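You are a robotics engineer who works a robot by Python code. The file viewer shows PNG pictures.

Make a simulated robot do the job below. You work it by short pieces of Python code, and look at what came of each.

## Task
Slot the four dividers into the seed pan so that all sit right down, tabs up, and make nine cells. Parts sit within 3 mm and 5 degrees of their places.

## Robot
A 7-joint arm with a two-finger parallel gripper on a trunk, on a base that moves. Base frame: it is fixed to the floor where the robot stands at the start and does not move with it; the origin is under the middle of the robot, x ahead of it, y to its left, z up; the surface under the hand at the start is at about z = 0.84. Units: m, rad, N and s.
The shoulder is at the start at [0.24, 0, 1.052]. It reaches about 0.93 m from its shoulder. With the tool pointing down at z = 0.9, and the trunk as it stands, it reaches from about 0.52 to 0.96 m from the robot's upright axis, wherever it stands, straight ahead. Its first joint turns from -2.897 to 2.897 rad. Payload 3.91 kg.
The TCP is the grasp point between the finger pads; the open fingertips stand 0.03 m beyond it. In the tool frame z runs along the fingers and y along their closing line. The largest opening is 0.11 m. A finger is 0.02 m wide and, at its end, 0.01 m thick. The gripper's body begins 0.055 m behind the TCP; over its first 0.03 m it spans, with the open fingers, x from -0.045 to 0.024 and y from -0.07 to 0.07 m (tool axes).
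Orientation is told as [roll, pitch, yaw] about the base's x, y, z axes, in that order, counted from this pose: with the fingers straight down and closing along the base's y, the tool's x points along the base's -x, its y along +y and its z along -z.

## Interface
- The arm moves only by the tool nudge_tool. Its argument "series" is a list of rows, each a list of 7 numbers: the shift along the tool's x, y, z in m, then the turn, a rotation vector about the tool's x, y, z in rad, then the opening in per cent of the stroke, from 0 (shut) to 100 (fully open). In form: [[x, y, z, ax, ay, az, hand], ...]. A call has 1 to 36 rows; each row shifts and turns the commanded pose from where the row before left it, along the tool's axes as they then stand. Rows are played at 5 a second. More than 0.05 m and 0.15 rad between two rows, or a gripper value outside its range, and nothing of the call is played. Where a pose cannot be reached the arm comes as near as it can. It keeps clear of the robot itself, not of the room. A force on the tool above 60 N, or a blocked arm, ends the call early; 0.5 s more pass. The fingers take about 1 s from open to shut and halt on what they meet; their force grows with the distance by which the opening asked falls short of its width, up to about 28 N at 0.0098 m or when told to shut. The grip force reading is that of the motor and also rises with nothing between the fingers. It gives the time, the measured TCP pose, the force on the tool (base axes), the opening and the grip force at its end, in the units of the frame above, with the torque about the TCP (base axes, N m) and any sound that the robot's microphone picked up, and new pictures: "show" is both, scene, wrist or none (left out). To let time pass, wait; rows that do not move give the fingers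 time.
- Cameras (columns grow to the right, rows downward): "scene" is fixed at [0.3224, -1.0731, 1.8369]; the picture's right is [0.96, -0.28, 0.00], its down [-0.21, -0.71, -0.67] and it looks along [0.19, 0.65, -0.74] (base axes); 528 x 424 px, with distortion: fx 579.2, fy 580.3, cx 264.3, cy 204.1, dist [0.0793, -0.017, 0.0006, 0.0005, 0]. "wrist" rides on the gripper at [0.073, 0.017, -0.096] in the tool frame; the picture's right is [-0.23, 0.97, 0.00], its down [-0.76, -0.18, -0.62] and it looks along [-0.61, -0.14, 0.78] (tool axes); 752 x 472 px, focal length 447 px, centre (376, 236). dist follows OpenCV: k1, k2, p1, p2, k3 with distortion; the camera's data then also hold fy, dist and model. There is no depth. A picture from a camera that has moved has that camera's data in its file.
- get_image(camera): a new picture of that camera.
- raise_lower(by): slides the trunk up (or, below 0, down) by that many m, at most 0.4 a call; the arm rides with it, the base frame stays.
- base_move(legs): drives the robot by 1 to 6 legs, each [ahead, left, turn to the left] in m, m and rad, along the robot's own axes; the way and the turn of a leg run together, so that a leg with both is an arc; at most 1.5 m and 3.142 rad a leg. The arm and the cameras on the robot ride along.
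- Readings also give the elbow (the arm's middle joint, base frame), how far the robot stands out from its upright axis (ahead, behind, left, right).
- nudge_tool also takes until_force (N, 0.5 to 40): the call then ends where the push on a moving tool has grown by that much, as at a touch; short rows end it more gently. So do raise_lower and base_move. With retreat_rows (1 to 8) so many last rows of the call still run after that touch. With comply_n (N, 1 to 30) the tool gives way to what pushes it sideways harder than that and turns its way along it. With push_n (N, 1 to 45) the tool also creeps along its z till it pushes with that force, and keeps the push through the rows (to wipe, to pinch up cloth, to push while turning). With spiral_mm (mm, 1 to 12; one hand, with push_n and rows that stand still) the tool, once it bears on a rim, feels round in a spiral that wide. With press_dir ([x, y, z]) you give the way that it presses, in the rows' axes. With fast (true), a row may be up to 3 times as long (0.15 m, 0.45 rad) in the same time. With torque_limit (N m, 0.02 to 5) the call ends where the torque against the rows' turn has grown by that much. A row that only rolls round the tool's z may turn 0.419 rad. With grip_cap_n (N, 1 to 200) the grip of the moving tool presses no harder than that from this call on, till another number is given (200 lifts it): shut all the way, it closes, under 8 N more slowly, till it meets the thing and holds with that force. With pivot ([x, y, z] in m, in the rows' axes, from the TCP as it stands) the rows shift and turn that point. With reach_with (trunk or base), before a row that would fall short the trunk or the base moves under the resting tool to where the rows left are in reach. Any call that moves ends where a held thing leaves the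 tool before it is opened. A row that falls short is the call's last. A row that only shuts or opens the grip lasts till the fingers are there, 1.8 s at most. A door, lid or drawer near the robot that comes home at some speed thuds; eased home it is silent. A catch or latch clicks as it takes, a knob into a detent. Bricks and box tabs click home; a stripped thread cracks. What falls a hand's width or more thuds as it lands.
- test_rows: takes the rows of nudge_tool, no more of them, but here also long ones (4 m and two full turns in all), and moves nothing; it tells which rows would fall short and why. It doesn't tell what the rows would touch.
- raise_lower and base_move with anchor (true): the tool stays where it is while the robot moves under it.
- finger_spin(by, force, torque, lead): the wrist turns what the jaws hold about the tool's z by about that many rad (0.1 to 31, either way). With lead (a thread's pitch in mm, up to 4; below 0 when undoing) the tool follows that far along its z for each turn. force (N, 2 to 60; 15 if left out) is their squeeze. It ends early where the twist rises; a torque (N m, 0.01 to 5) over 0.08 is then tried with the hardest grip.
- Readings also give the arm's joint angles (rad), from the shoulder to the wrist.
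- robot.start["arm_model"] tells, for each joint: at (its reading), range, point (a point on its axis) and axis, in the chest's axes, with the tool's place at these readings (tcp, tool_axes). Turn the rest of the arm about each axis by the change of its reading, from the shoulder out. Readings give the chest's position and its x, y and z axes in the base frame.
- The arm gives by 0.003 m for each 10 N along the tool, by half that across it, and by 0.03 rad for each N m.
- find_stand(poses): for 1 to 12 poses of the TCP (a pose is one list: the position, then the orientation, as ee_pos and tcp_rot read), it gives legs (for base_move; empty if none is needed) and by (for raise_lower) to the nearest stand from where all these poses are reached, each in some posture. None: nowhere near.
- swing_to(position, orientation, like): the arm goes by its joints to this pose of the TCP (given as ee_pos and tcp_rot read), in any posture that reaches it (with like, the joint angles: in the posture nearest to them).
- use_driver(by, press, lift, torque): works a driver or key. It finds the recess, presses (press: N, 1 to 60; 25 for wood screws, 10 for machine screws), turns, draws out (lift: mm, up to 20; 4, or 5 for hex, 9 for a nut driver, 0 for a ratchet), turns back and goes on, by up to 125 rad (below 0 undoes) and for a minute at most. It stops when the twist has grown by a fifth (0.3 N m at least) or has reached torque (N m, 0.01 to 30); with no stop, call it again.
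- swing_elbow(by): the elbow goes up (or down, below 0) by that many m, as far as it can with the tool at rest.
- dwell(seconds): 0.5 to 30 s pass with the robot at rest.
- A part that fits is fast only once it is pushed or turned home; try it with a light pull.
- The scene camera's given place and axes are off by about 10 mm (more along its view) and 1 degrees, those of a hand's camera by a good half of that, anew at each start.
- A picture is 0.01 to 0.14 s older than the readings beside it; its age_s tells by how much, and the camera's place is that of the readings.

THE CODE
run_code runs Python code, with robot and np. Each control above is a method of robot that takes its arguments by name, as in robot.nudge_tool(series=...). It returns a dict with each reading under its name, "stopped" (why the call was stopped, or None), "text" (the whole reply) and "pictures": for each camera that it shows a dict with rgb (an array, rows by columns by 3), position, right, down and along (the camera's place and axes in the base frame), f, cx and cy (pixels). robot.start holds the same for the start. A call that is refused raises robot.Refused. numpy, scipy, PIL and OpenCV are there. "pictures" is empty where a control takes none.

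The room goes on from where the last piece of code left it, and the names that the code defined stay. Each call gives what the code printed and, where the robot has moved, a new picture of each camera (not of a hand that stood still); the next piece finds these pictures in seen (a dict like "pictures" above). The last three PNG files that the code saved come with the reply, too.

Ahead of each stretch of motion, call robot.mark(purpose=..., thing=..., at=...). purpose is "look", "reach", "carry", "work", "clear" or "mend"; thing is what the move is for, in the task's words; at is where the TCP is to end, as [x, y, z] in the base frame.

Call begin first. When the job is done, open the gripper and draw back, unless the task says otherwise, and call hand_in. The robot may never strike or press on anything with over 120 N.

Request:
begin()

```text
The code runs in /workdir/runs/start0.
clock: 0.0
ee_pos: [0.3829, -0.3916, 1.1272]
tcp_rot: [0.0, 0.0, 0.002]
wrist_force: [0.4, 0.1, -0.2]
moment: [0.01, -0.03, -0.01]
opening: 0.1103
gripper_force: 0.0
joint angles: [0.202, 1.979, 1.124, 1.806, 1.047, 1.868, 0.96]
elbow: [0.5519, -0.0994, 1.2083]
trunk travel left (down, up): [-0.567, 0.116]
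robot x, y, heading: [-0.0015, 0.0009, 0.001]
stands out: [0.626, 0.34, 0.34, 0.462]
chest position: [0.1406, 0.0005, 1.0518]
chest axes: [[1.0, 0.0, 0.0], [0.0, 1.0, 0.0], [0.0, 0.0, 1.0]]
at 0 s; pictures: scene, wrist
```

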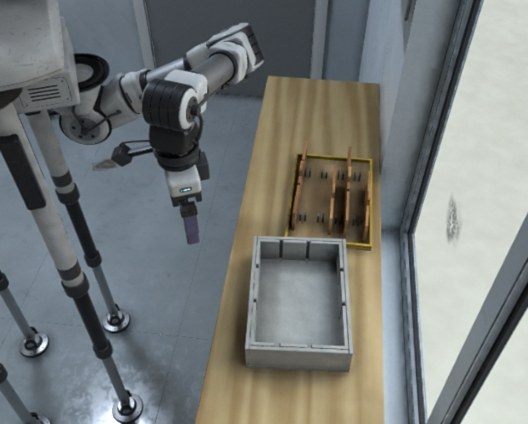

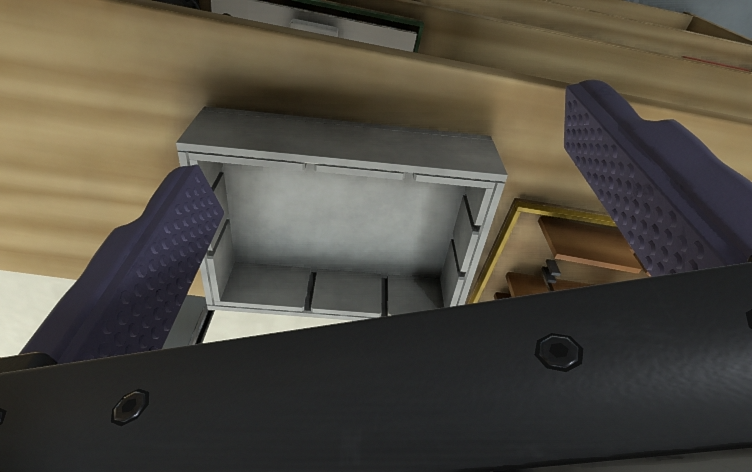

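```python
from PIL import Image
import cv2, json
s=robot.start
for k,v in s.items():
    if k!='pictures': print(k,v)
for c,p in s['pictures'].items():
    print(c,{k:v for k,v in p.items() if k!='rgb'})
def crop(p,box,sc,name):
    im=Image.fromarray(np.asarray(p['rgb']).astype(np.uint8)).crop(box)
    im=im.resize((int(im.width*sc),int(im.height*sc)),Image.BICUBIC); im.save(name)
P0=s['pictures']
crop(P0['scene'],(270,130,390,260),8,'a.png')
crop(P0['scene'],(230,220,370,385),6,'b.png')
crop(P0['wrist'],(160,80,680,340),2.5,'c.png')
```

```text
stopped None
text clock: 0.0
ee_pos: [0.3829, -0.3916, 1.1272]
tcp_rot: [0.0, 0.0, 0.002]
wrist_force: [0.4, 0.1, -0.2]
moment: [0.01, -0.03, -0.01]
opening: 0.1103
gripper_force: 0.0
joint angles: [0.202, 1.979, 1.124, 1.806, 1.047, 1.868, 0.96]
elbow: [0.5519, -0.0994, 1.2083]
trunk travel left (down, up): [-0.567, 0.116]
robot x, y, heading: [-0.0015, 0.0009, 0.001]
stands out: [0.626, 0.34, 0.34, 0.462]
chest position: [0.1406, 0.0005, 1.0518]
chest axes: [[1.0, 0.0, 0.0], [0.0, 1.0, 0.0], [0.0, 0.0, 1.0]]
clock 0.0
ee_pos [0.3829, -0.3916, 1.1272]
tcp_rot [0.0, 0.0, 0.002]
wrist_force [0.4, 0.1, -0.2]
moment [0.01, -0.03, -0.01]
opening 0.1103
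gripper_force 0.0
joint angles [0.202, 1.979, 1.124, 1.806, 1.047, 1.868, 0.96]
elbow [0.5519, -0.0994, 1.2083]
trunk travel left (down, up) [-0.567, 0.116]
robot x, y, heading [-0.0015, 0.0009, 0.001]
stands out [0.626, 0.34, 0.34, 0.462]
chest position [0.1406, 0.0005, 1.0518]
chest axes [[1.0, 0.0, 0.0], [0.0, 1.0, 0.0], [0.0, 0.0, 1.0]]
arm_model {'at': [0.20193, 1.97868, 1.12434, 1.80572, 1.04737, 1.86785, 0.96028], 'range': [[-2.86234, 2.86234], [-1.15192, 2.16421], [-2.56563, 2.56563], [0.03491, 2.56563], [-2.86234, 2.86234], [-2.00713, 2.00713], [-3.00197, 3.00197]], 'point': [[0.1, 0.0, 0.1], [0.1, 0.0, 0.0], [0.1971, -0.0199, 0.0428], [0.4115, -0.0962, 0.1568], [0.3763, -0.1997, 0.2074], [0.242, -0.3914, 0.2792], [0.242, -0.3915, 0.2092]], 'axis': [[0.0, 0.0, -1.0], [-0.2005, -0.9797, 0.0], [0.8993, -0.1841, 0.3966], [0.2639, -0.4948, -0.828], [-0.5484, -0.7831, 0.2932], [0.8191, -0.5736, 0.0001], [-0.0002, -0.0005, -1.0]], 'slides': [False, False, False, False, False, False, False], 'tcp': [0.242, -0.3915, 0.0742], 'tool_axes': [[-1.0, 0.0003, 0.0002], [0.0003, 1.0, -0.0005], [-0.0002, -0.0005, -1.0]]}
scene {'position': array([ 0.3224, -1.0731,  1.8369]), 'right': array([ 0.9606, -0.2779,  0.    ]), 'down': array([-0.2059, -0.7114, -0.6719]), 'along': array([ 0.1868,  0.6455, -0.7406]), 'f': 579.2, 'cx': 264.3, 'cy': 204.1, 'fy': 580.3, 'dist': array([ 0.0793, -0.017 ,  0.0006,  0.0005,  0.    ]), 'model': 'radial', 'age_s': 0.091}
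wrist {'position': array([ 0.3087, -0.3732,  1.2211]), 'right': array([ 0.2277,  0.9738, -0.0011]), 'down': array([ 0.7619, -0.1774,  0.6231]), 'along': array([ 0.6064, -0.1427, -0.7822]), 'f': 446.8, 'cx': 376.0, 'cy': 236.0, 'age_s': 0.111}
at 0 s; pictures: a.png, b.png, c.png
```

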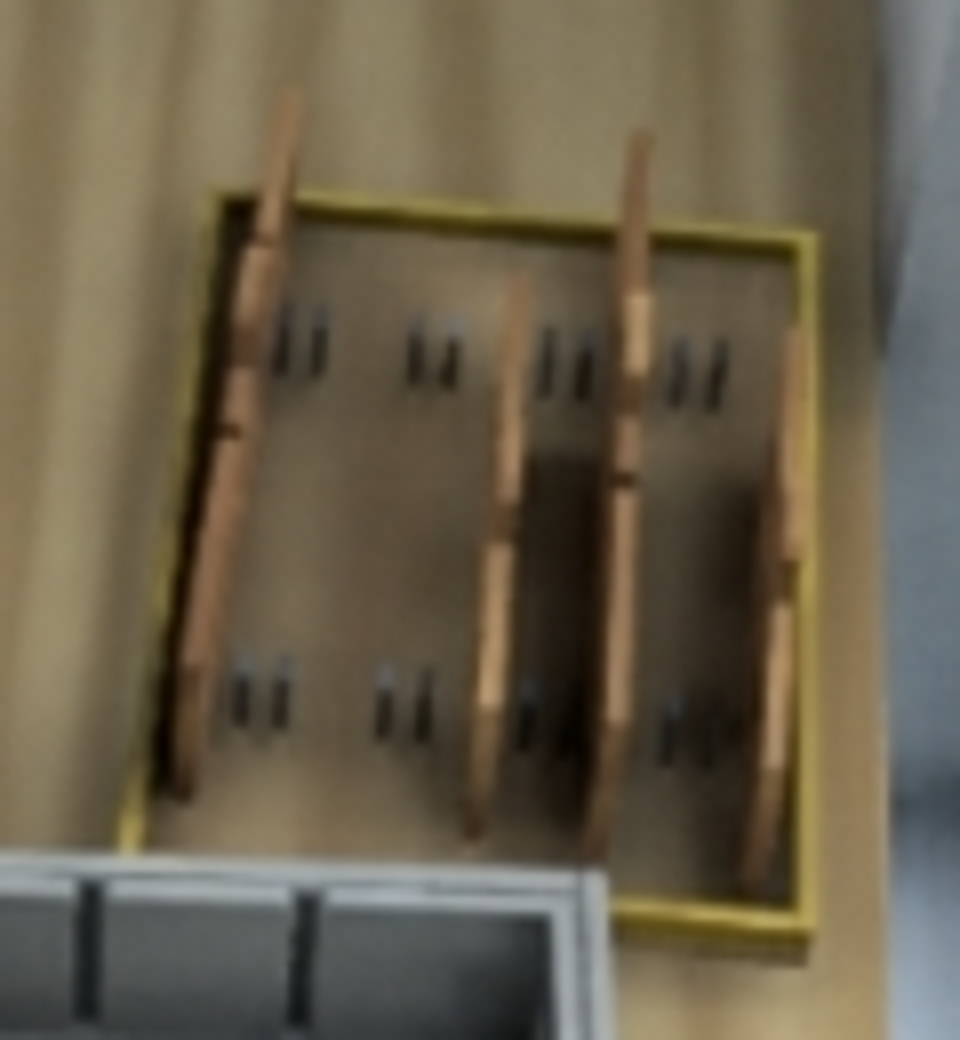

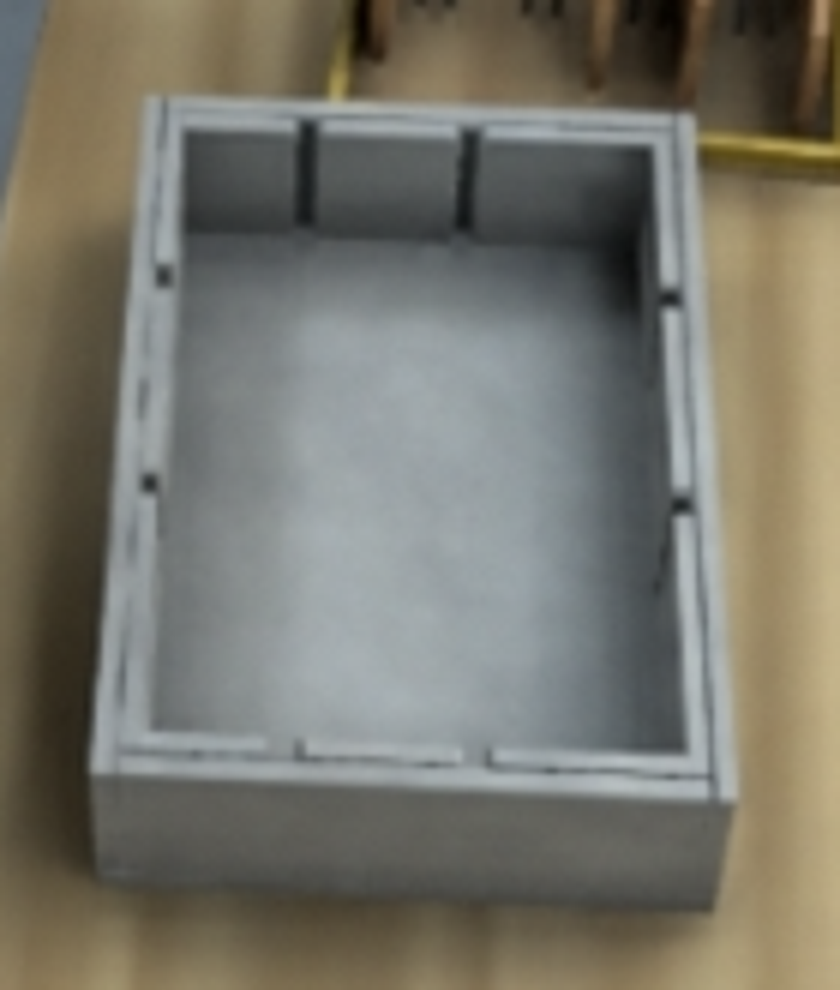

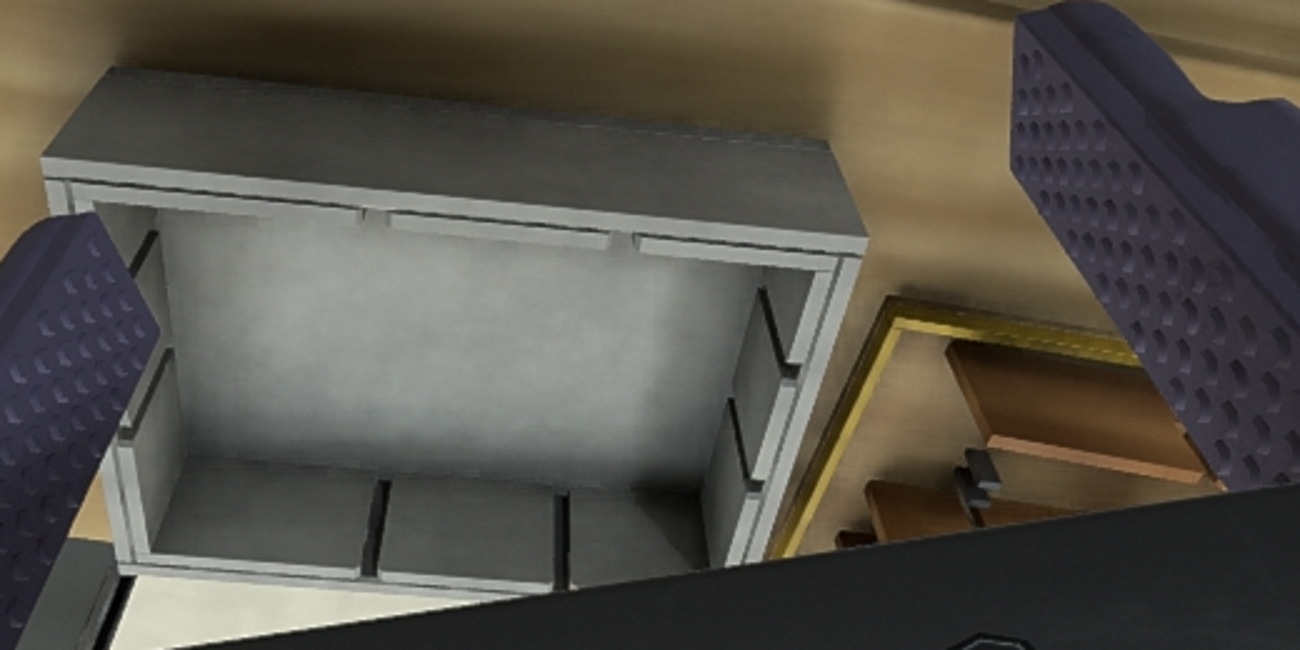

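```python
np.set_printoptions(precision=4,suppress=True)
def ray(p,u,v):
    if 'dist' in p:
        K=np.array([[p['f'],0,p['cx']],[0,p['fy'],p['cy']],[0,0,1.]])
        x,y=cv2.undistortPoints(np.array([[[u,v]]],float),K,np.array(p['dist']))[0,0]
    else:
        x=(u-p['cx'])/p['f'];y=(v-p['cy'])/p['f']
    d=x*np.array(p['right'])+y*np.array(p['down'])+np.array(p['along'])
    return np.array(p['position'],float),d/np.linalg.norm(d)
def onz(p,u,v,z):
    o,d=ray(p,u,v); return o+d*(z-o[2])/d[2]
def tri(obs):
    A=np.zeros((3,3));b=np.zeros(3);rs=[]
    for p,u,v in obs:
        o,d=ray(p,u,v);M=np.eye(3)-np.outer(d,d);A+=M;b+=M@o;rs.append((M,o))
    X=np.linalg.solve(A,b);return X,[round(float(np.linalg.norm(M@(X-o))),4) for M,o in rs]
def proj(p,X):
    X=np.atleast_2d(X)-p['position']
    x=X@p['right']/(X@p['along']);y=X@p['down']/(X@p['along'])
    if 'dist' in p:
        k1,k2,p1,p2,k3=p['dist'];r2=x*x+y*y;g=1+k1*r2+k2*r2*r2
        x,y=x*g+2*p1*x*y+p2*(r2+2*x*x),y*g+p1*(r2+2*y*y)+2*p2*x*y
    return np.c_[p['cx']+p['f']*x,p['cy']+p.get('fy',p['f'])*y]
S0,W0=P0['scene'],P0['wrist']
sb=lambda x,y:(S0,230+x/6-.5,220+y/6-.5)
sa=lambda x,y:(S0,270+x/8-.5,130+y/8-.5)
wc=lambda x,y:(W0,160+x/2.5-.5,80+y/2.5-.5)
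print('pan top near -y',tri([sb(90,772),wc(42,157)]))
print('pan top near +y',tri([sb(146,96),wc(868,238)]))
print('pan top far -y',tri([sb(737,802),wc(118,574)]))
print('pan bot near -y',tri([sb(97,880),wc(113,67)]))
print('div1 top -y',tri([sa(192,668),wc(990,441)]))
print('div1 bot -y',tri([sa(180,795),wc(948,345)]))
for z in (0.91,0.92):
  print([onz(*sb(*q),z) for q in [(90,772),(146,96),(694,114),(737,802)]])
print('tray',[onz(*sa(*q),.85) for q in [(212,190),(818,235),(812,935)]])
for q in [(192,668),(293,92),(490,708),(520,278),(618,720),(641,132),(770,765),(797,328)]:
    print(q,onz(*sa(*q),.91))
print('table',[onz(S0,*q,.84) for q in [(268,76),(379,83),(384,420),(196,420)]])
```

```text
pan top near -y (array([ 0.4325, -0.5708,  0.8881]), [0.002, 0.002])
pan top near +y (array([ 0.5233, -0.3128,  0.8811]), [0.0079, 0.0079])
pan top far -y (array([ 0.6148, -0.634 ,  0.8935]), [0.0038, 0.0038])
pan bot near -y (array([ 0.4328, -0.5691,  0.8154]), [0.0014, 0.0014])
div1 top -y (array([ 0.6235, -0.2744,  0.8847]), [0.0103, 0.0103])
div1 bot -y (array([ 0.6235, -0.2715,  0.8234]), [0.0083, 0.0083])
[array([ 0.428 , -0.5831,  0.91  ]), array([ 0.5113, -0.3429,  0.91  ]), array([ 0.6888, -0.4023,  0.91  ]), array([ 0.6062, -0.644 ,  0.91  ])]
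[array([ 0.4268, -0.5883,  0.92  ]), array([ 0.5092, -0.3508,  0.92  ]), array([ 0.6848, -0.4096,  0.92  ]), array([ 0.6031, -0.6486,  0.92  ])]
tray [array([ 0.6949, -0.0705,  0.85  ]), array([ 0.8678, -0.1421,  0.85  ]), array([ 0.7577, -0.3944,  0.85  ])]
(192, 668) [ 0.6088 -0.3071  0.91  ]
(293, 92) [ 0.709  -0.0975  0.91  ]
(490, 708) [ 0.68   -0.3422  0.91  ]
(520, 278) [ 0.7457 -0.1914  0.91  ]
(618, 720) [ 0.7109 -0.3555  0.91  ]
(641, 132) [ 0.802  -0.1431  0.91  ]
(770, 765) [ 0.7431 -0.3808  0.91  ]
(797, 328) [ 0.8137 -0.2325  0.91  ]
table [array([0.723 , 0.2727, 0.84  ]), array([1.0163, 0.1512, 0.84  ]), array([ 0.6324, -0.7419,  0.84  ]), array([ 0.3215, -0.6528,  0.84  ])]
at 0 s; pictures: none, as the robot has not moved
```

```python
z=.895
A,B,C,D=[onz(*sb(*q),z) for q in [(90,772),(146,96),(694,114),(737,802)]]
eu=(B-A+C-D);eu/=np.linalg.norm(eu);ev=np.array([eu[1],-eu[0],0]);c=(A+B+C+D)/4
print(c,np.degrees(np.arctan2(eu[1],eu[0])),np.linalg.norm(B-A),np.linalg.norm(C-D),np.linalg.norm(D-A),np.linalg.norm(C-B))
for q in [(164,273),(149,482),(672,298),(683,505),(307,125),(471,131),(283,745),(477,755),(185,130),(655,146),(152,733),(690,752)]:
    X=onz(*sb(*q),z)-c;print(q,round(X@eu,4),round(X@ev,4))
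for L in ([(192,668),(230,430),(243,365),(247,320),(262,252),(265,241),(293,92)],[(618,720),(625,480),(629,418),(635,372),(639,292),(641,132)],[(490,708),(502,545),(508,500),(520,278)],[(770,765),(782,602),(792,560),(797,328)]):
    X=np.array([onz(*sa(*q),z) for q in L]);e=X[-1]-X[0];e/=np.linalg.norm(e);m=(X[0]+X[-1])/2
    print(m,np.degrees(np.arctan2(e[1],e[0])),(X-m)@e)
ims=[robot.get_image(camera='scene') for i in range(8)]
print(ims[0].keys())
g=lambda r,c: r['pictures'][c] if 'pictures' in r else r
av=np.mean([g(r,'scene')['rgb'] for r in ims],0); print(np.std([g(r,'scene')['rgb'] for r in ims],0).mean())
S0a=dict(S0);S0a['rgb']=av
crop(S0a,(280,135,380,250),9,'a.png')
```

```text
[ 0.5624 -0.4837  0.895 ] 70.99960806869396 0.2582751478612923 0.2594901486025939 0.19139343946113754 0.19023315343905867
(164, 273) 0.0532 -0.0844
(149, 482) -0.0284 -0.0844
(672, 298) 0.0517 0.0843
(683, 505) -0.0281 0.0844
(307, 125) 0.1185 -0.0386
(471, 131) 0.1188 0.018
(283, 745) -0.118 -0.0387
(477, 755) -0.1182 0.0193
(185, 130) 0.1142 -0.0807
(655, 146) 0.1155 0.0811
(152, 733) -0.116 -0.0781
(690, 752) -0.1138 0.0827
[ 0.6643 -0.1882  0.895 ] 64.46697781290945 [-0.118  -0.0272 -0.0008  0.0177  0.0467  0.0515  0.118 ]
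[ 0.7635 -0.236   0.895 ] 66.75884626979338 [-0.1174 -0.0282 -0.0037  0.015   0.0481  0.1174]
[ 0.7192 -0.2538  0.895 ] 66.47870476170334 [-0.0836 -0.0235 -0.0061  0.0836]
[ 0.7858 -0.2943  0.895 ] 64.52432647657136 [-0.0835 -0.0244 -0.0083  0.0835]
dict_keys(['stopped', 'text', 'taken', 'pictures'])
0.7205443586458491
at 0 s; pictures: a.png
```

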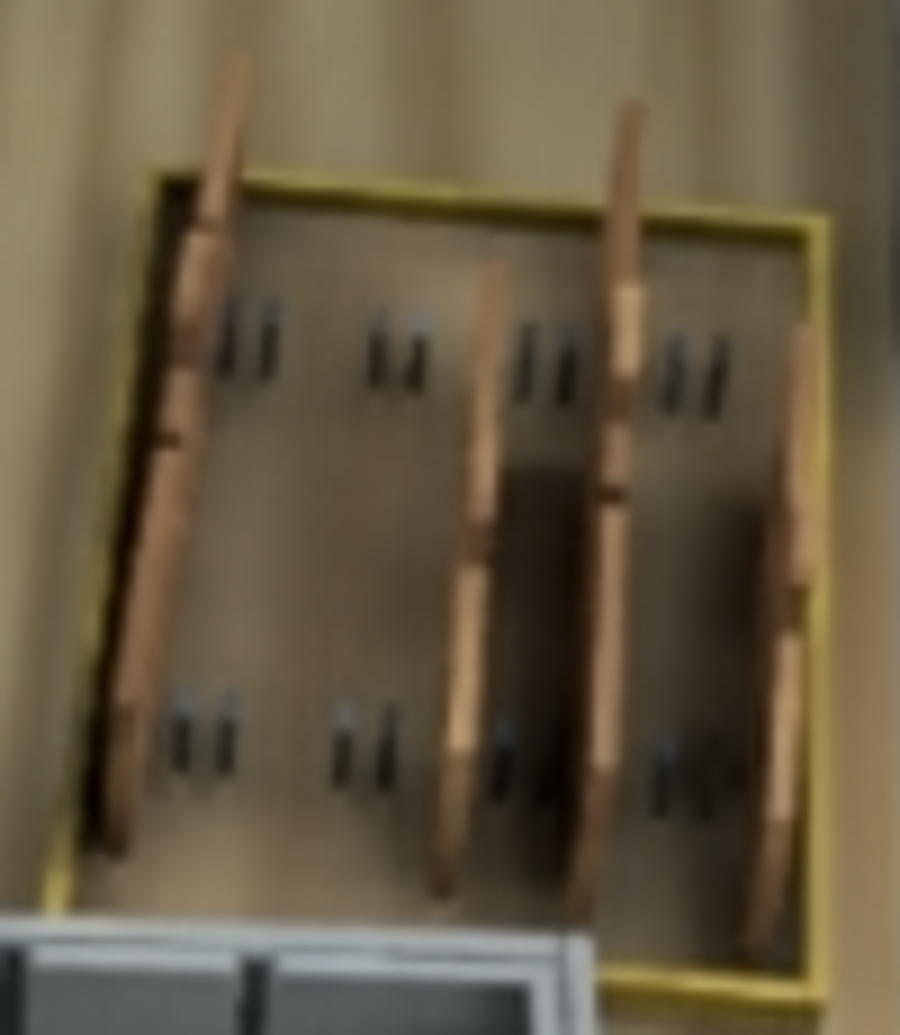

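```python
from scipy.spatial.transform import Rotation as Ro, Slerp
R0=np.diag([-1.,1,-1])
def Rt(rpy): return Ro.from_euler('xyz',rpy).as_matrix()@R0
def Ry(deg): return Rt([0,0,np.radians(deg)])
def camR(p): return np.c_[p['right'],p['down'],p['along']]
Rs=Rt(s['tcp_rot']);ps=np.array(s['ee_pos'])
Rtc=Rs.T@camR(W0); ttc=Rs.T@(W0['position']-ps); print(Rtc,ttc)
def fakecam(pos,R):
    M=R@Rtc;return dict(position=pos+R@ttc,right=M[:,0],down=M[:,1],along=M[:,2],f=446.8,cx=376.,cy=236.)
def mkrows(p0,Ra,g0,wps,step=.03,astep=.12):
    rows=[];p=np.array(p0,float);R=Ra;gg=g0
    for w in wps:
        q,Rb,g1=np.array(w[0],float),w[1],w[2]
        st=w[3] if len(w)>3 else step
        rv=Ro.from_matrix(R.T@Rb).as_rotvec()
        n=int(max(1,np.ceil(np.linalg.norm(q-p)/st-1e-6),np.ceil(np.linalg.norm(rv)/astep)))
        d=(q-p)/n
        for i in range(n):
            rows.append([*map(float,R.T@d),*map(float,rv/n),float(gg+(g1-gg)*(i+1)/n)])
            R=R@Ro.from_rotvec(rv/n).as_matrix()
        p=q;gg=g1
    return rows
pts={'pan':[A,B,C,D],'d1':[[.613,-.295,.895],[.715,-.082,.895]],'d2':[[.686,-.33,.895],[.753,-.177,.895]],'d4':[[.75,-.37,.895],[.822,-.219,.895]]}
for pos,yw in [((.50,-.31,1.11),8),((.53,-.29,1.11),12),((.61,-.235,1.08),40),((.665,-.19,1.02),65)]:
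    cam=fakecam(np.array(pos),Ry(yw));print(pos,yw)
    for k,v in pts.items(): print('  ',k,proj(cam,np.array(v)).round().tolist())
rows=mkrows(ps,Rs,100,[((.53,-.29,1.11),Ry(12),100),((.67,-.18,1.0),Ry(65),40),((.67,-.18,.91),Ry(65),40),((.67,-.18,1.0),Ry(65),40),((.53,-.46,1.0),Ry(71),40),((.53,-.46,.91),Ry(71),40),((.53,-.46,1.0),Ry(71),40),((.79,-.30,1.0),Ry(65),40),((.79,-.30,.91),Ry(65),40),((.79,-.30,1.0),Ry(65),40),((.545,-.51,1.0),Ry(-19),40),((.545,-.51,.91),Ry(-19),40)],step=1,astep=3)
print(robot.test_rows(series=rows)['text'])
```

```text
[[-0.2296 -0.7615 -0.6061]
 [ 0.9733 -0.1789 -0.1439]
 [ 0.0011 -0.6231  0.7822]] [ 0.0742  0.0185 -0.0939]
(0.5, -0.31, 1.11) 8
   pan [[-88.0, -53.0], [346.0, 57.0], [307.0, 263.0], [1.0, 209.0]]
   d1 [[407.0, 179.0], [645.0, 256.0]]
   d2 [[372.0, 251.0], [534.0, 292.0]]
   d4 [[339.0, 302.0], [486.0, 339.0]]
(0.53, -0.29, 1.11) 12
   pan [[-181.0, -163.0], [309.0, 6.0], [264.0, 234.0], [-72.0, 153.0]]
   d1 [[371.0, 147.0], [611.0, 246.0]]
   d2 [[333.0, 224.0], [499.0, 278.0]]
   d4 [[297.0, 279.0], [449.0, 326.0]]
(0.61, -0.235, 1.08) 40
   pan [[-1043.0, -2049.0], [271.0, -281.0], [80.0, 54.0], [-670.0, -505.0]]
   d1 [[277.0, -1.0], [484.0, 252.0]]
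   d2 [[186.0, 86.0], [360.0, 244.0]]
   d4 [[107.0, 143.0], [282.0, 282.0]]
(0.665, -0.19, 1.02) 65
   pan [[781.0, 3403.0], [523.0, -916.0], [-128.0, -394.0], [5505.0, 8471.0]]
   d1 [[300.0, -268.0], [417.0, 257.0]]
   d2 [[83.0, -194.0], [269.0, 191.0]]
   d4 [[-112.0, -163.0], [137.0, 205.0]]
every row is in reach
at 0 s; pictures: scene, wrist
```

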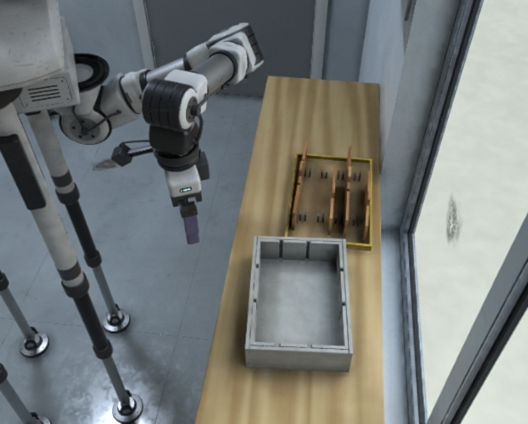

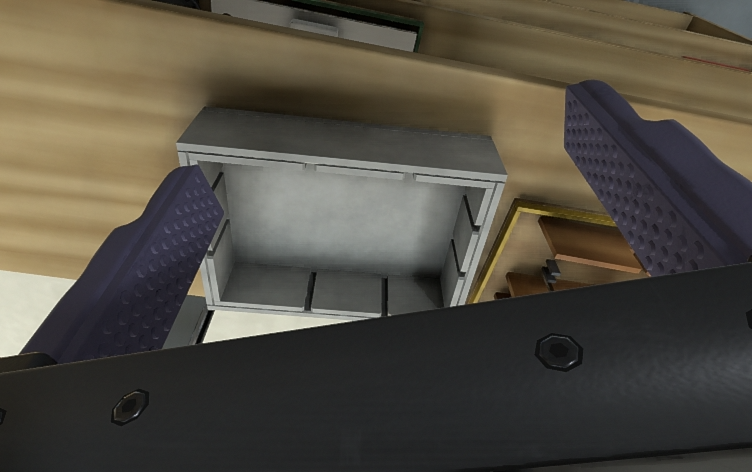

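```python
cur=dict(p=ps.copy(),R=Ry(0),g=100)
views=[dict(pic=W0,r=s,cmd=(ps.copy(),Ry(0)))]
def go(wps,step=.03,astep=.12,pic=True,**kw):
    rows=mkrows(cur['p'],cur['R'],cur['g'],wps,step,astep)
    r=robot.nudge_tool(series=rows,**kw)
    cur.update(p=np.array(wps[-1][0],float),R=wps[-1][1],g=wps[-1][2])
    if r['stopped']:
        cur.update(p=np.array(r['ee_pos']),R=Rt(r['tcp_rot']))
    print(r['text']);print('cmd',cur['p'],'stopped',r['stopped'])
    if pic: snap(r)
    return r
def snap(r,n=3):
    ims=[robot.get_image(camera='wrist')['pictures']['wrist'] for i in range(n)]
    p=dict(ims[-1]);p['rgb']=np.mean([i['rgb'] for i in ims],0)
    ims=[robot.get_image(camera='scene')['pictures']['scene'] for i in range(n)]
    q=dict(ims[-1]);q['rgb']=np.mean([i['rgb'] for i in ims],0)
    views.append(dict(pic=p,scene=q,r=r,cmd=(cur['p'].copy(),cur['R'].copy())))
    R=Rt(r['tcp_rot']);print('view',len(views)-1,R.T@(p['position']-r['ee_pos']),Ro.from_matrix(R.T@camR(p)@Rtc.T).as_rotvec())
robot.mark(purpose='reach',thing='first long divider',at=[0.67,-0.18,0.91])
r=go([((.545,-.29,1.11),Ry(15),100)])
crop(views[-1]['pic'],(200,40,680,360),3,'a.png')
```

```text
clock: 1.9
ee_pos: [0.545, -0.2899, 1.1079]
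tcp_rot: [-0.004, 0.008, 0.257]
wrist_force: [0.9, 0.3, 0.2]
moment: [-0.01, 0.0, 0.0]
opening: 0.1103
gripper_force: 0.1
joint angles: [-0.236, 1.902, 1.114, 1.827, 1.105, 1.894, 1.134]
elbow: [0.5725, 0.0458, 1.1839]
joints allow a turn about the tool's z of: [1.92, -4.189]
trunk travel left (down, up): [-0.567, 0.116]
robot x, y, heading: [-0.0015, 0.0009, 0.001]
stands out: [0.642, 0.34, 0.34, 0.36]
chest position: [0.1405, 0.0004, 1.0513]
chest axes: [[1.0, -0.0001, 0.0001], [0.0001, 1.0, 0.0002], [-0.0001, -0.0002, 1.0]]
cmd [ 0.545 -0.29   1.11 ] stopped None
view 1 [ 0.0721  0.0196 -0.0966] [-0.0028 -0.0022 -0.0022]
at 2 s; pictures: scene, wrist, a.png
```

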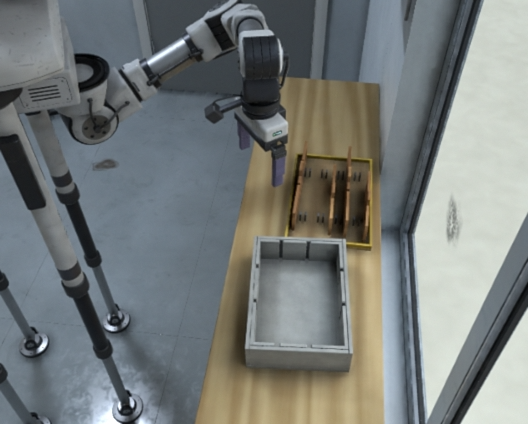

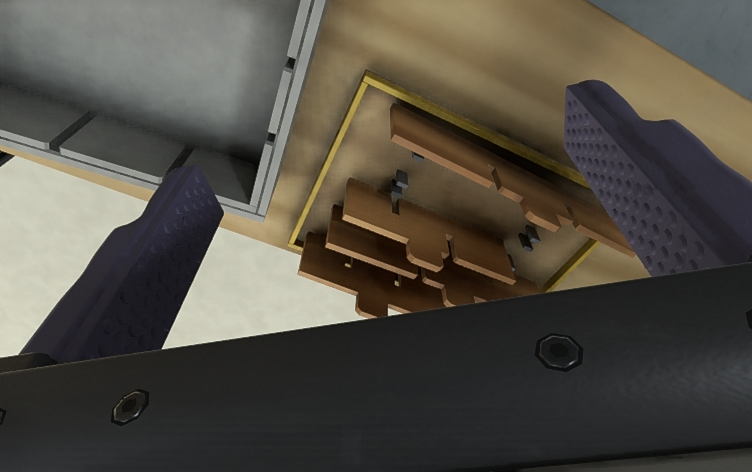

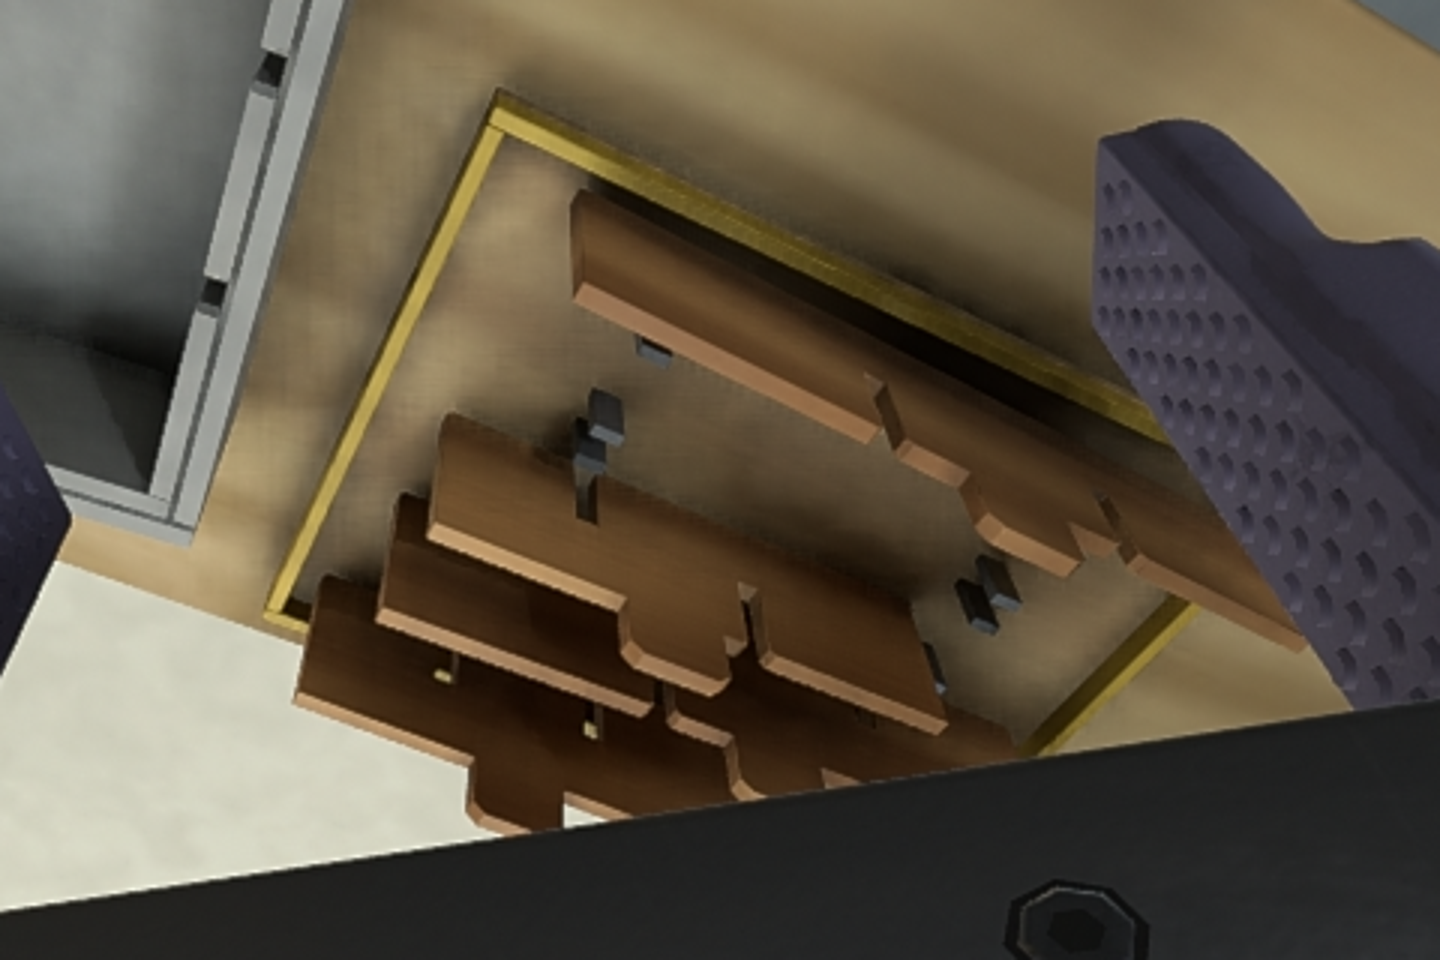

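```python
am=s['arm_model']
def fk(r):
    q=np.array(r['joint angles'])-np.array(am['at']);R=np.eye(3);t=np.zeros(3)
    for i in range(7):
        a=np.array(am['axis'][i]);a/=np.linalg.norm(a);p=np.array(am['point'][i]);Q=Ro.from_rotvec(a*q[i]).as_matrix()
        t=t+R@(p-Q@p);R=R@Q
    Cx=np.array(r['chest axes']).T
    return Cx@(R@np.array(am['tcp'])+t)+r['chest position'],Cx@R@np.array(am['tool_axes']).T
rpy=lambda R:Ro.from_matrix(R@R0).as_euler('xyz')
pf,Rf=fk(s);Rtc=Ro.from_matrix(Rf.T@camR(W0)).as_matrix();ttc=np.array([.073,.017,-.096])
def cmp(i):
    v=views[i];r=v['r'];p=v['pic'];pf,Rf=fk(r);Rc=camR(p)@Rtc.T
    print(i,'cmd',v['cmd'][0],rpy(v['cmd'][1]));print('  rd ',r['ee_pos'],r['tcp_rot']);print('  fk ',pf,rpy(Rf));print('  cam',p['position']-Rc@ttc,rpy(Rc))
cmp(0);cmp(1)
print(seen['wrist']['position'],views[1]['pic']['position'])
def cropg(p,box,sc,name,gam=1.,segs=None,cam=None):
    a=255*(np.asarray(p['rgb'],float)/255)**gam
    x0,y0,x1,y1=box
    a=cv2.resize(a[y0:y1,x0:x1].astype(np.float32),None,fx=sc,fy=sc,interpolation=cv2.INTER_CUBIC).clip(0,255).astype(np.uint8).copy()
    if segs is not None:
        cm=cam or p
        for sg in segs:
            X=np.linspace(sg[0],sg[1],12);X=X[(X-cm['position'])@cm['along']>.02]
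            if len(X)<2: continue
            uv=(proj(cm,X)+.5-[x0,y0])*sc-.5
            cv2.polylines(a,[np.round(uv*16).astype(np.int32)],False,(0,255,255),1,cv2.LINE_AA,4)
    Image.fromarray(a).save(name)
cropg(views[1]['pic'],(290,165,550,325),6,'a.png',.6)
cropg(views[1]['pic'],(380,95,640,265),6,'b.png',.7)
cropg(views[1]['pic'],(0,0,340,230),4,'c.png',.8)
```

```text
0 cmd [ 0.3829 -0.3916  1.1272] [0. 0. 0.]
  rd  [0.3829, -0.3916, 1.1272] [0.0, 0.0, 0.002]
  fk  [ 0.3824 -0.3909  1.1261] [-0.0005  0.     -0.0006]
  cam [ 0.3817 -0.3903  1.1251] [-0.0005  0.     -0.0006]
1 cmd [ 0.545 -0.29   1.11 ] [0.     0.     0.2618]
  rd  [0.545, -0.2899, 1.1079] [-0.004, 0.008, 0.257]
  fk  [ 0.5453 -0.2888  1.1085] [-0.0008  0.0066  0.2598]
  cam [ 0.5453 -0.2869  1.1086] [-0.0017  0.0058  0.2567]
[ 0.4709 -0.2887  1.205 ] [ 0.4709 -0.2887  1.205 ]
at 2 s; pictures: a.png, b.png, c.png
```

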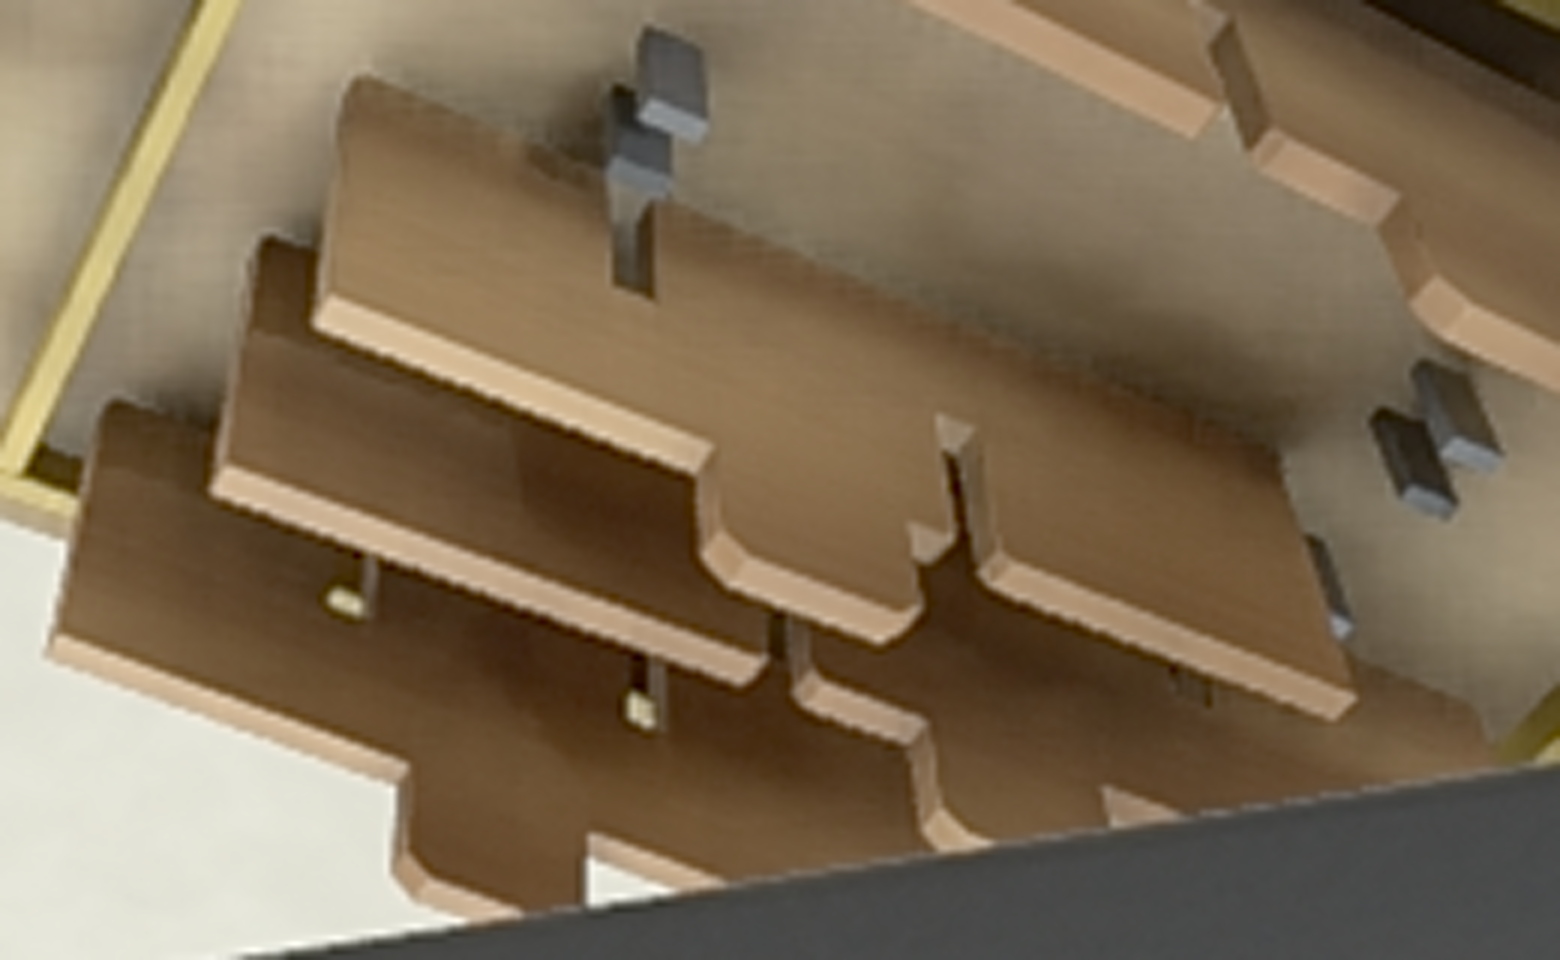

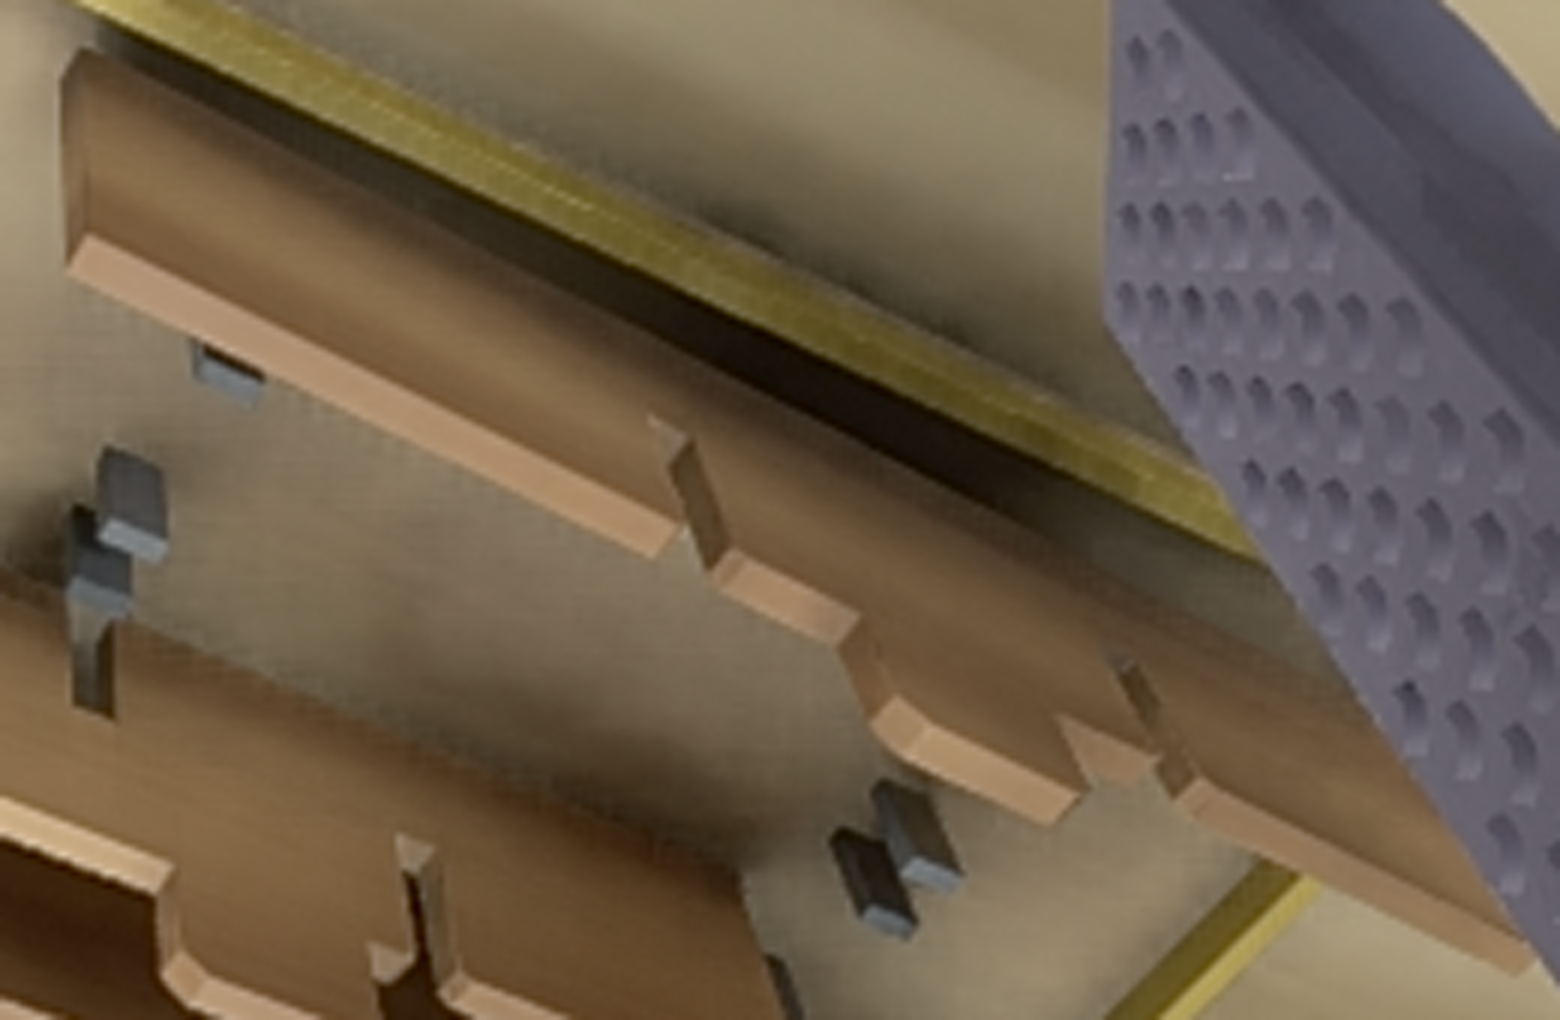

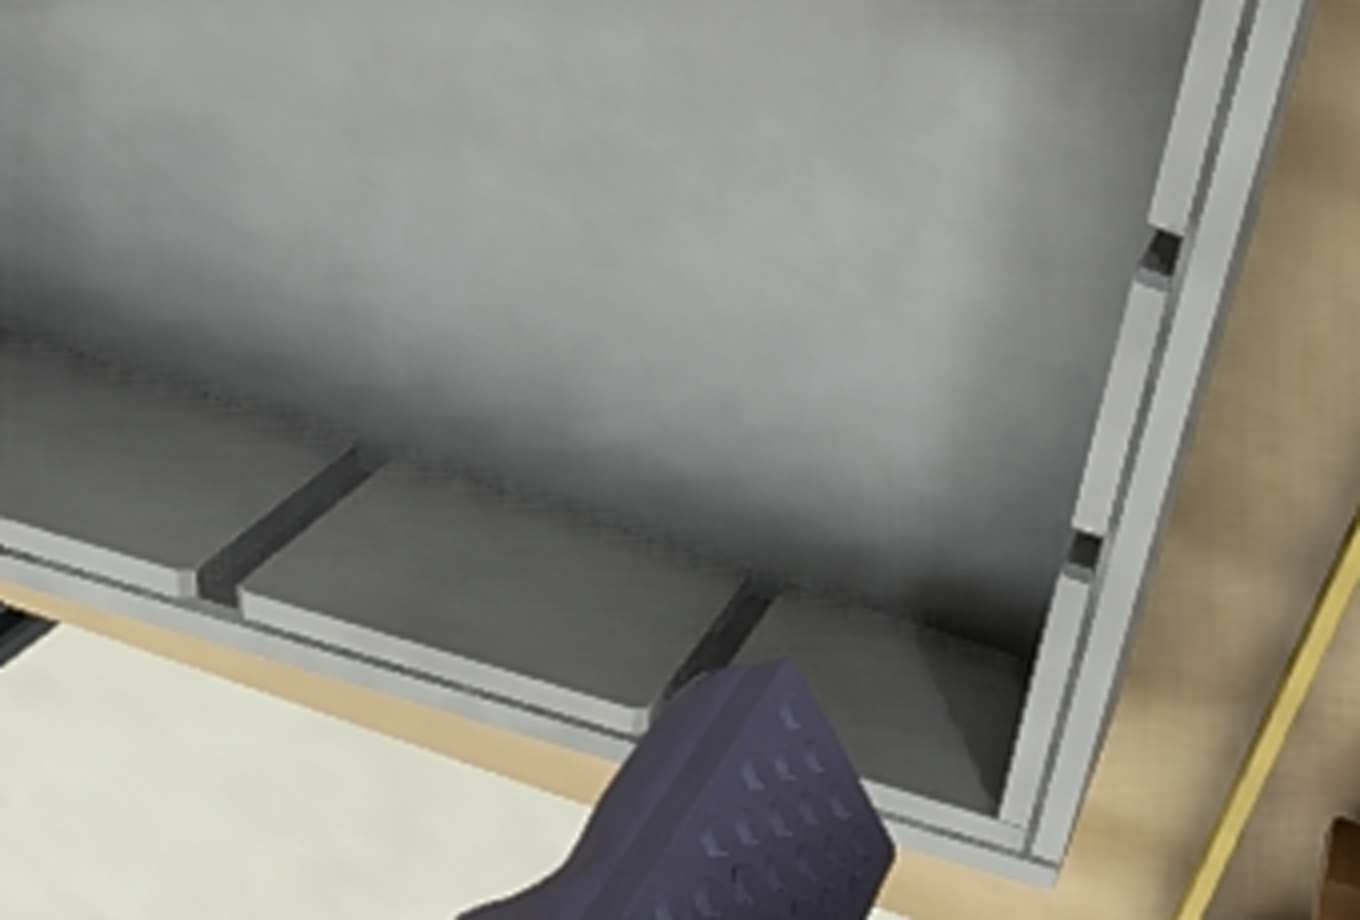

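```python
r=go([((.612,-.235,1.065),Ry(42),70)])
r=go([((.672,-.18,1.01),Ry(65),36)])
cmp(2);cmp(3)
cropg(views[2]['pic'],(0,0,752,380),2,'a.png',.7)
cropg(views[3]['pic'],(0,0,752,380),2,'b.png',.7)
```

```text
clock: 3.2
ee_pos: [0.61, -0.2351, 1.0625]
tcp_rot: [0.001, 0.004, 0.736]
wrist_force: [0.7, 0.2, -0.9]
moment: [-0.03, -0.02, -0.01]
opening: 0.0773
gripper_force: 0.0
joint angles: [-0.421, 1.859, 1.206, 1.85, 1.178, 1.822, 0.873]
elbow: [0.564, 0.1086, 1.1666]
joints allow a turn about the tool's z of: [2.094, -4.014]
trunk travel left (down, up): [-0.567, 0.116]
robot x, y, heading: [-0.0015, 0.0009, 0.001]
stands out: [0.666, 0.34, 0.34, 0.34]
chest position: [0.1406, 0.0004, 1.0513]
chest axes: [[1.0, 0.0, 0.0], [0.0, 1.0, 0.0001], [0.0, -0.0001, 1.0]]
cmd [ 0.612 -0.235  1.065] stopped None
view 2 [ 0.0713  0.0187 -0.0969] [-0.0026 -0.001  -0.0007]
clock: 4.5
ee_pos: [0.6707, -0.1797, 1.0077]
tcp_rot: [-0.002, -0.003, 1.133]
wrist_force: [-0.1, 0.0, -0.1]
moment: [0.01, -0.01, 0.03]
opening: 0.04
gripper_force: 0.1
joint angles: [-0.557, 1.801, 1.325, 1.833, 1.281, 1.742, 0.677]
elbow: [0.5511, 0.1572, 1.1441]
joints allow a turn about the tool's z of: [2.269, -3.84]
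trunk travel left (down, up): [-0.567, 0.116]
robot x, y, heading: [-0.0015, 0.0009, 0.001]
stands out: [0.732, 0.34, 0.34, 0.34]
chest position: [0.1405, 0.0004, 1.0513]
chest axes: [[1.0, 0.0, 0.0002], [0.0, 1.0, 0.0001], [-0.0002, -0.0001, 1.0]]
cmd [ 0.672 -0.18   1.01 ] stopped None
view 3 [ 0.071   0.0159 -0.0964] [-0.003   0.0025 -0.0015]
2 cmd [ 0.612 -0.235  1.065] [0.    0.    0.733]
  rd  [0.61, -0.2351, 1.0625] [0.001, 0.004, 0.736]
  fk  [ 0.6109 -0.2341  1.0638] [0.0007 0.0038 0.7351]
  cam [ 0.61   -0.2324  1.0634] [0.0036 0.003  0.7367]
3 cmd [ 0.672 -0.18   1.01 ] [0.     0.     1.1345]
  rd  [0.6707, -0.1797, 1.0077] [-0.002, -0.003, 1.133]
  fk  [ 0.6716 -0.179   1.0079] [ 0.0001 -0.0008  1.1352]
  cam [ 0.6721 -0.1783  1.0079] [ 0.001  -0.0005  1.1345]
at 4 s; pictures: scene, wrist, a.png, b.png
```

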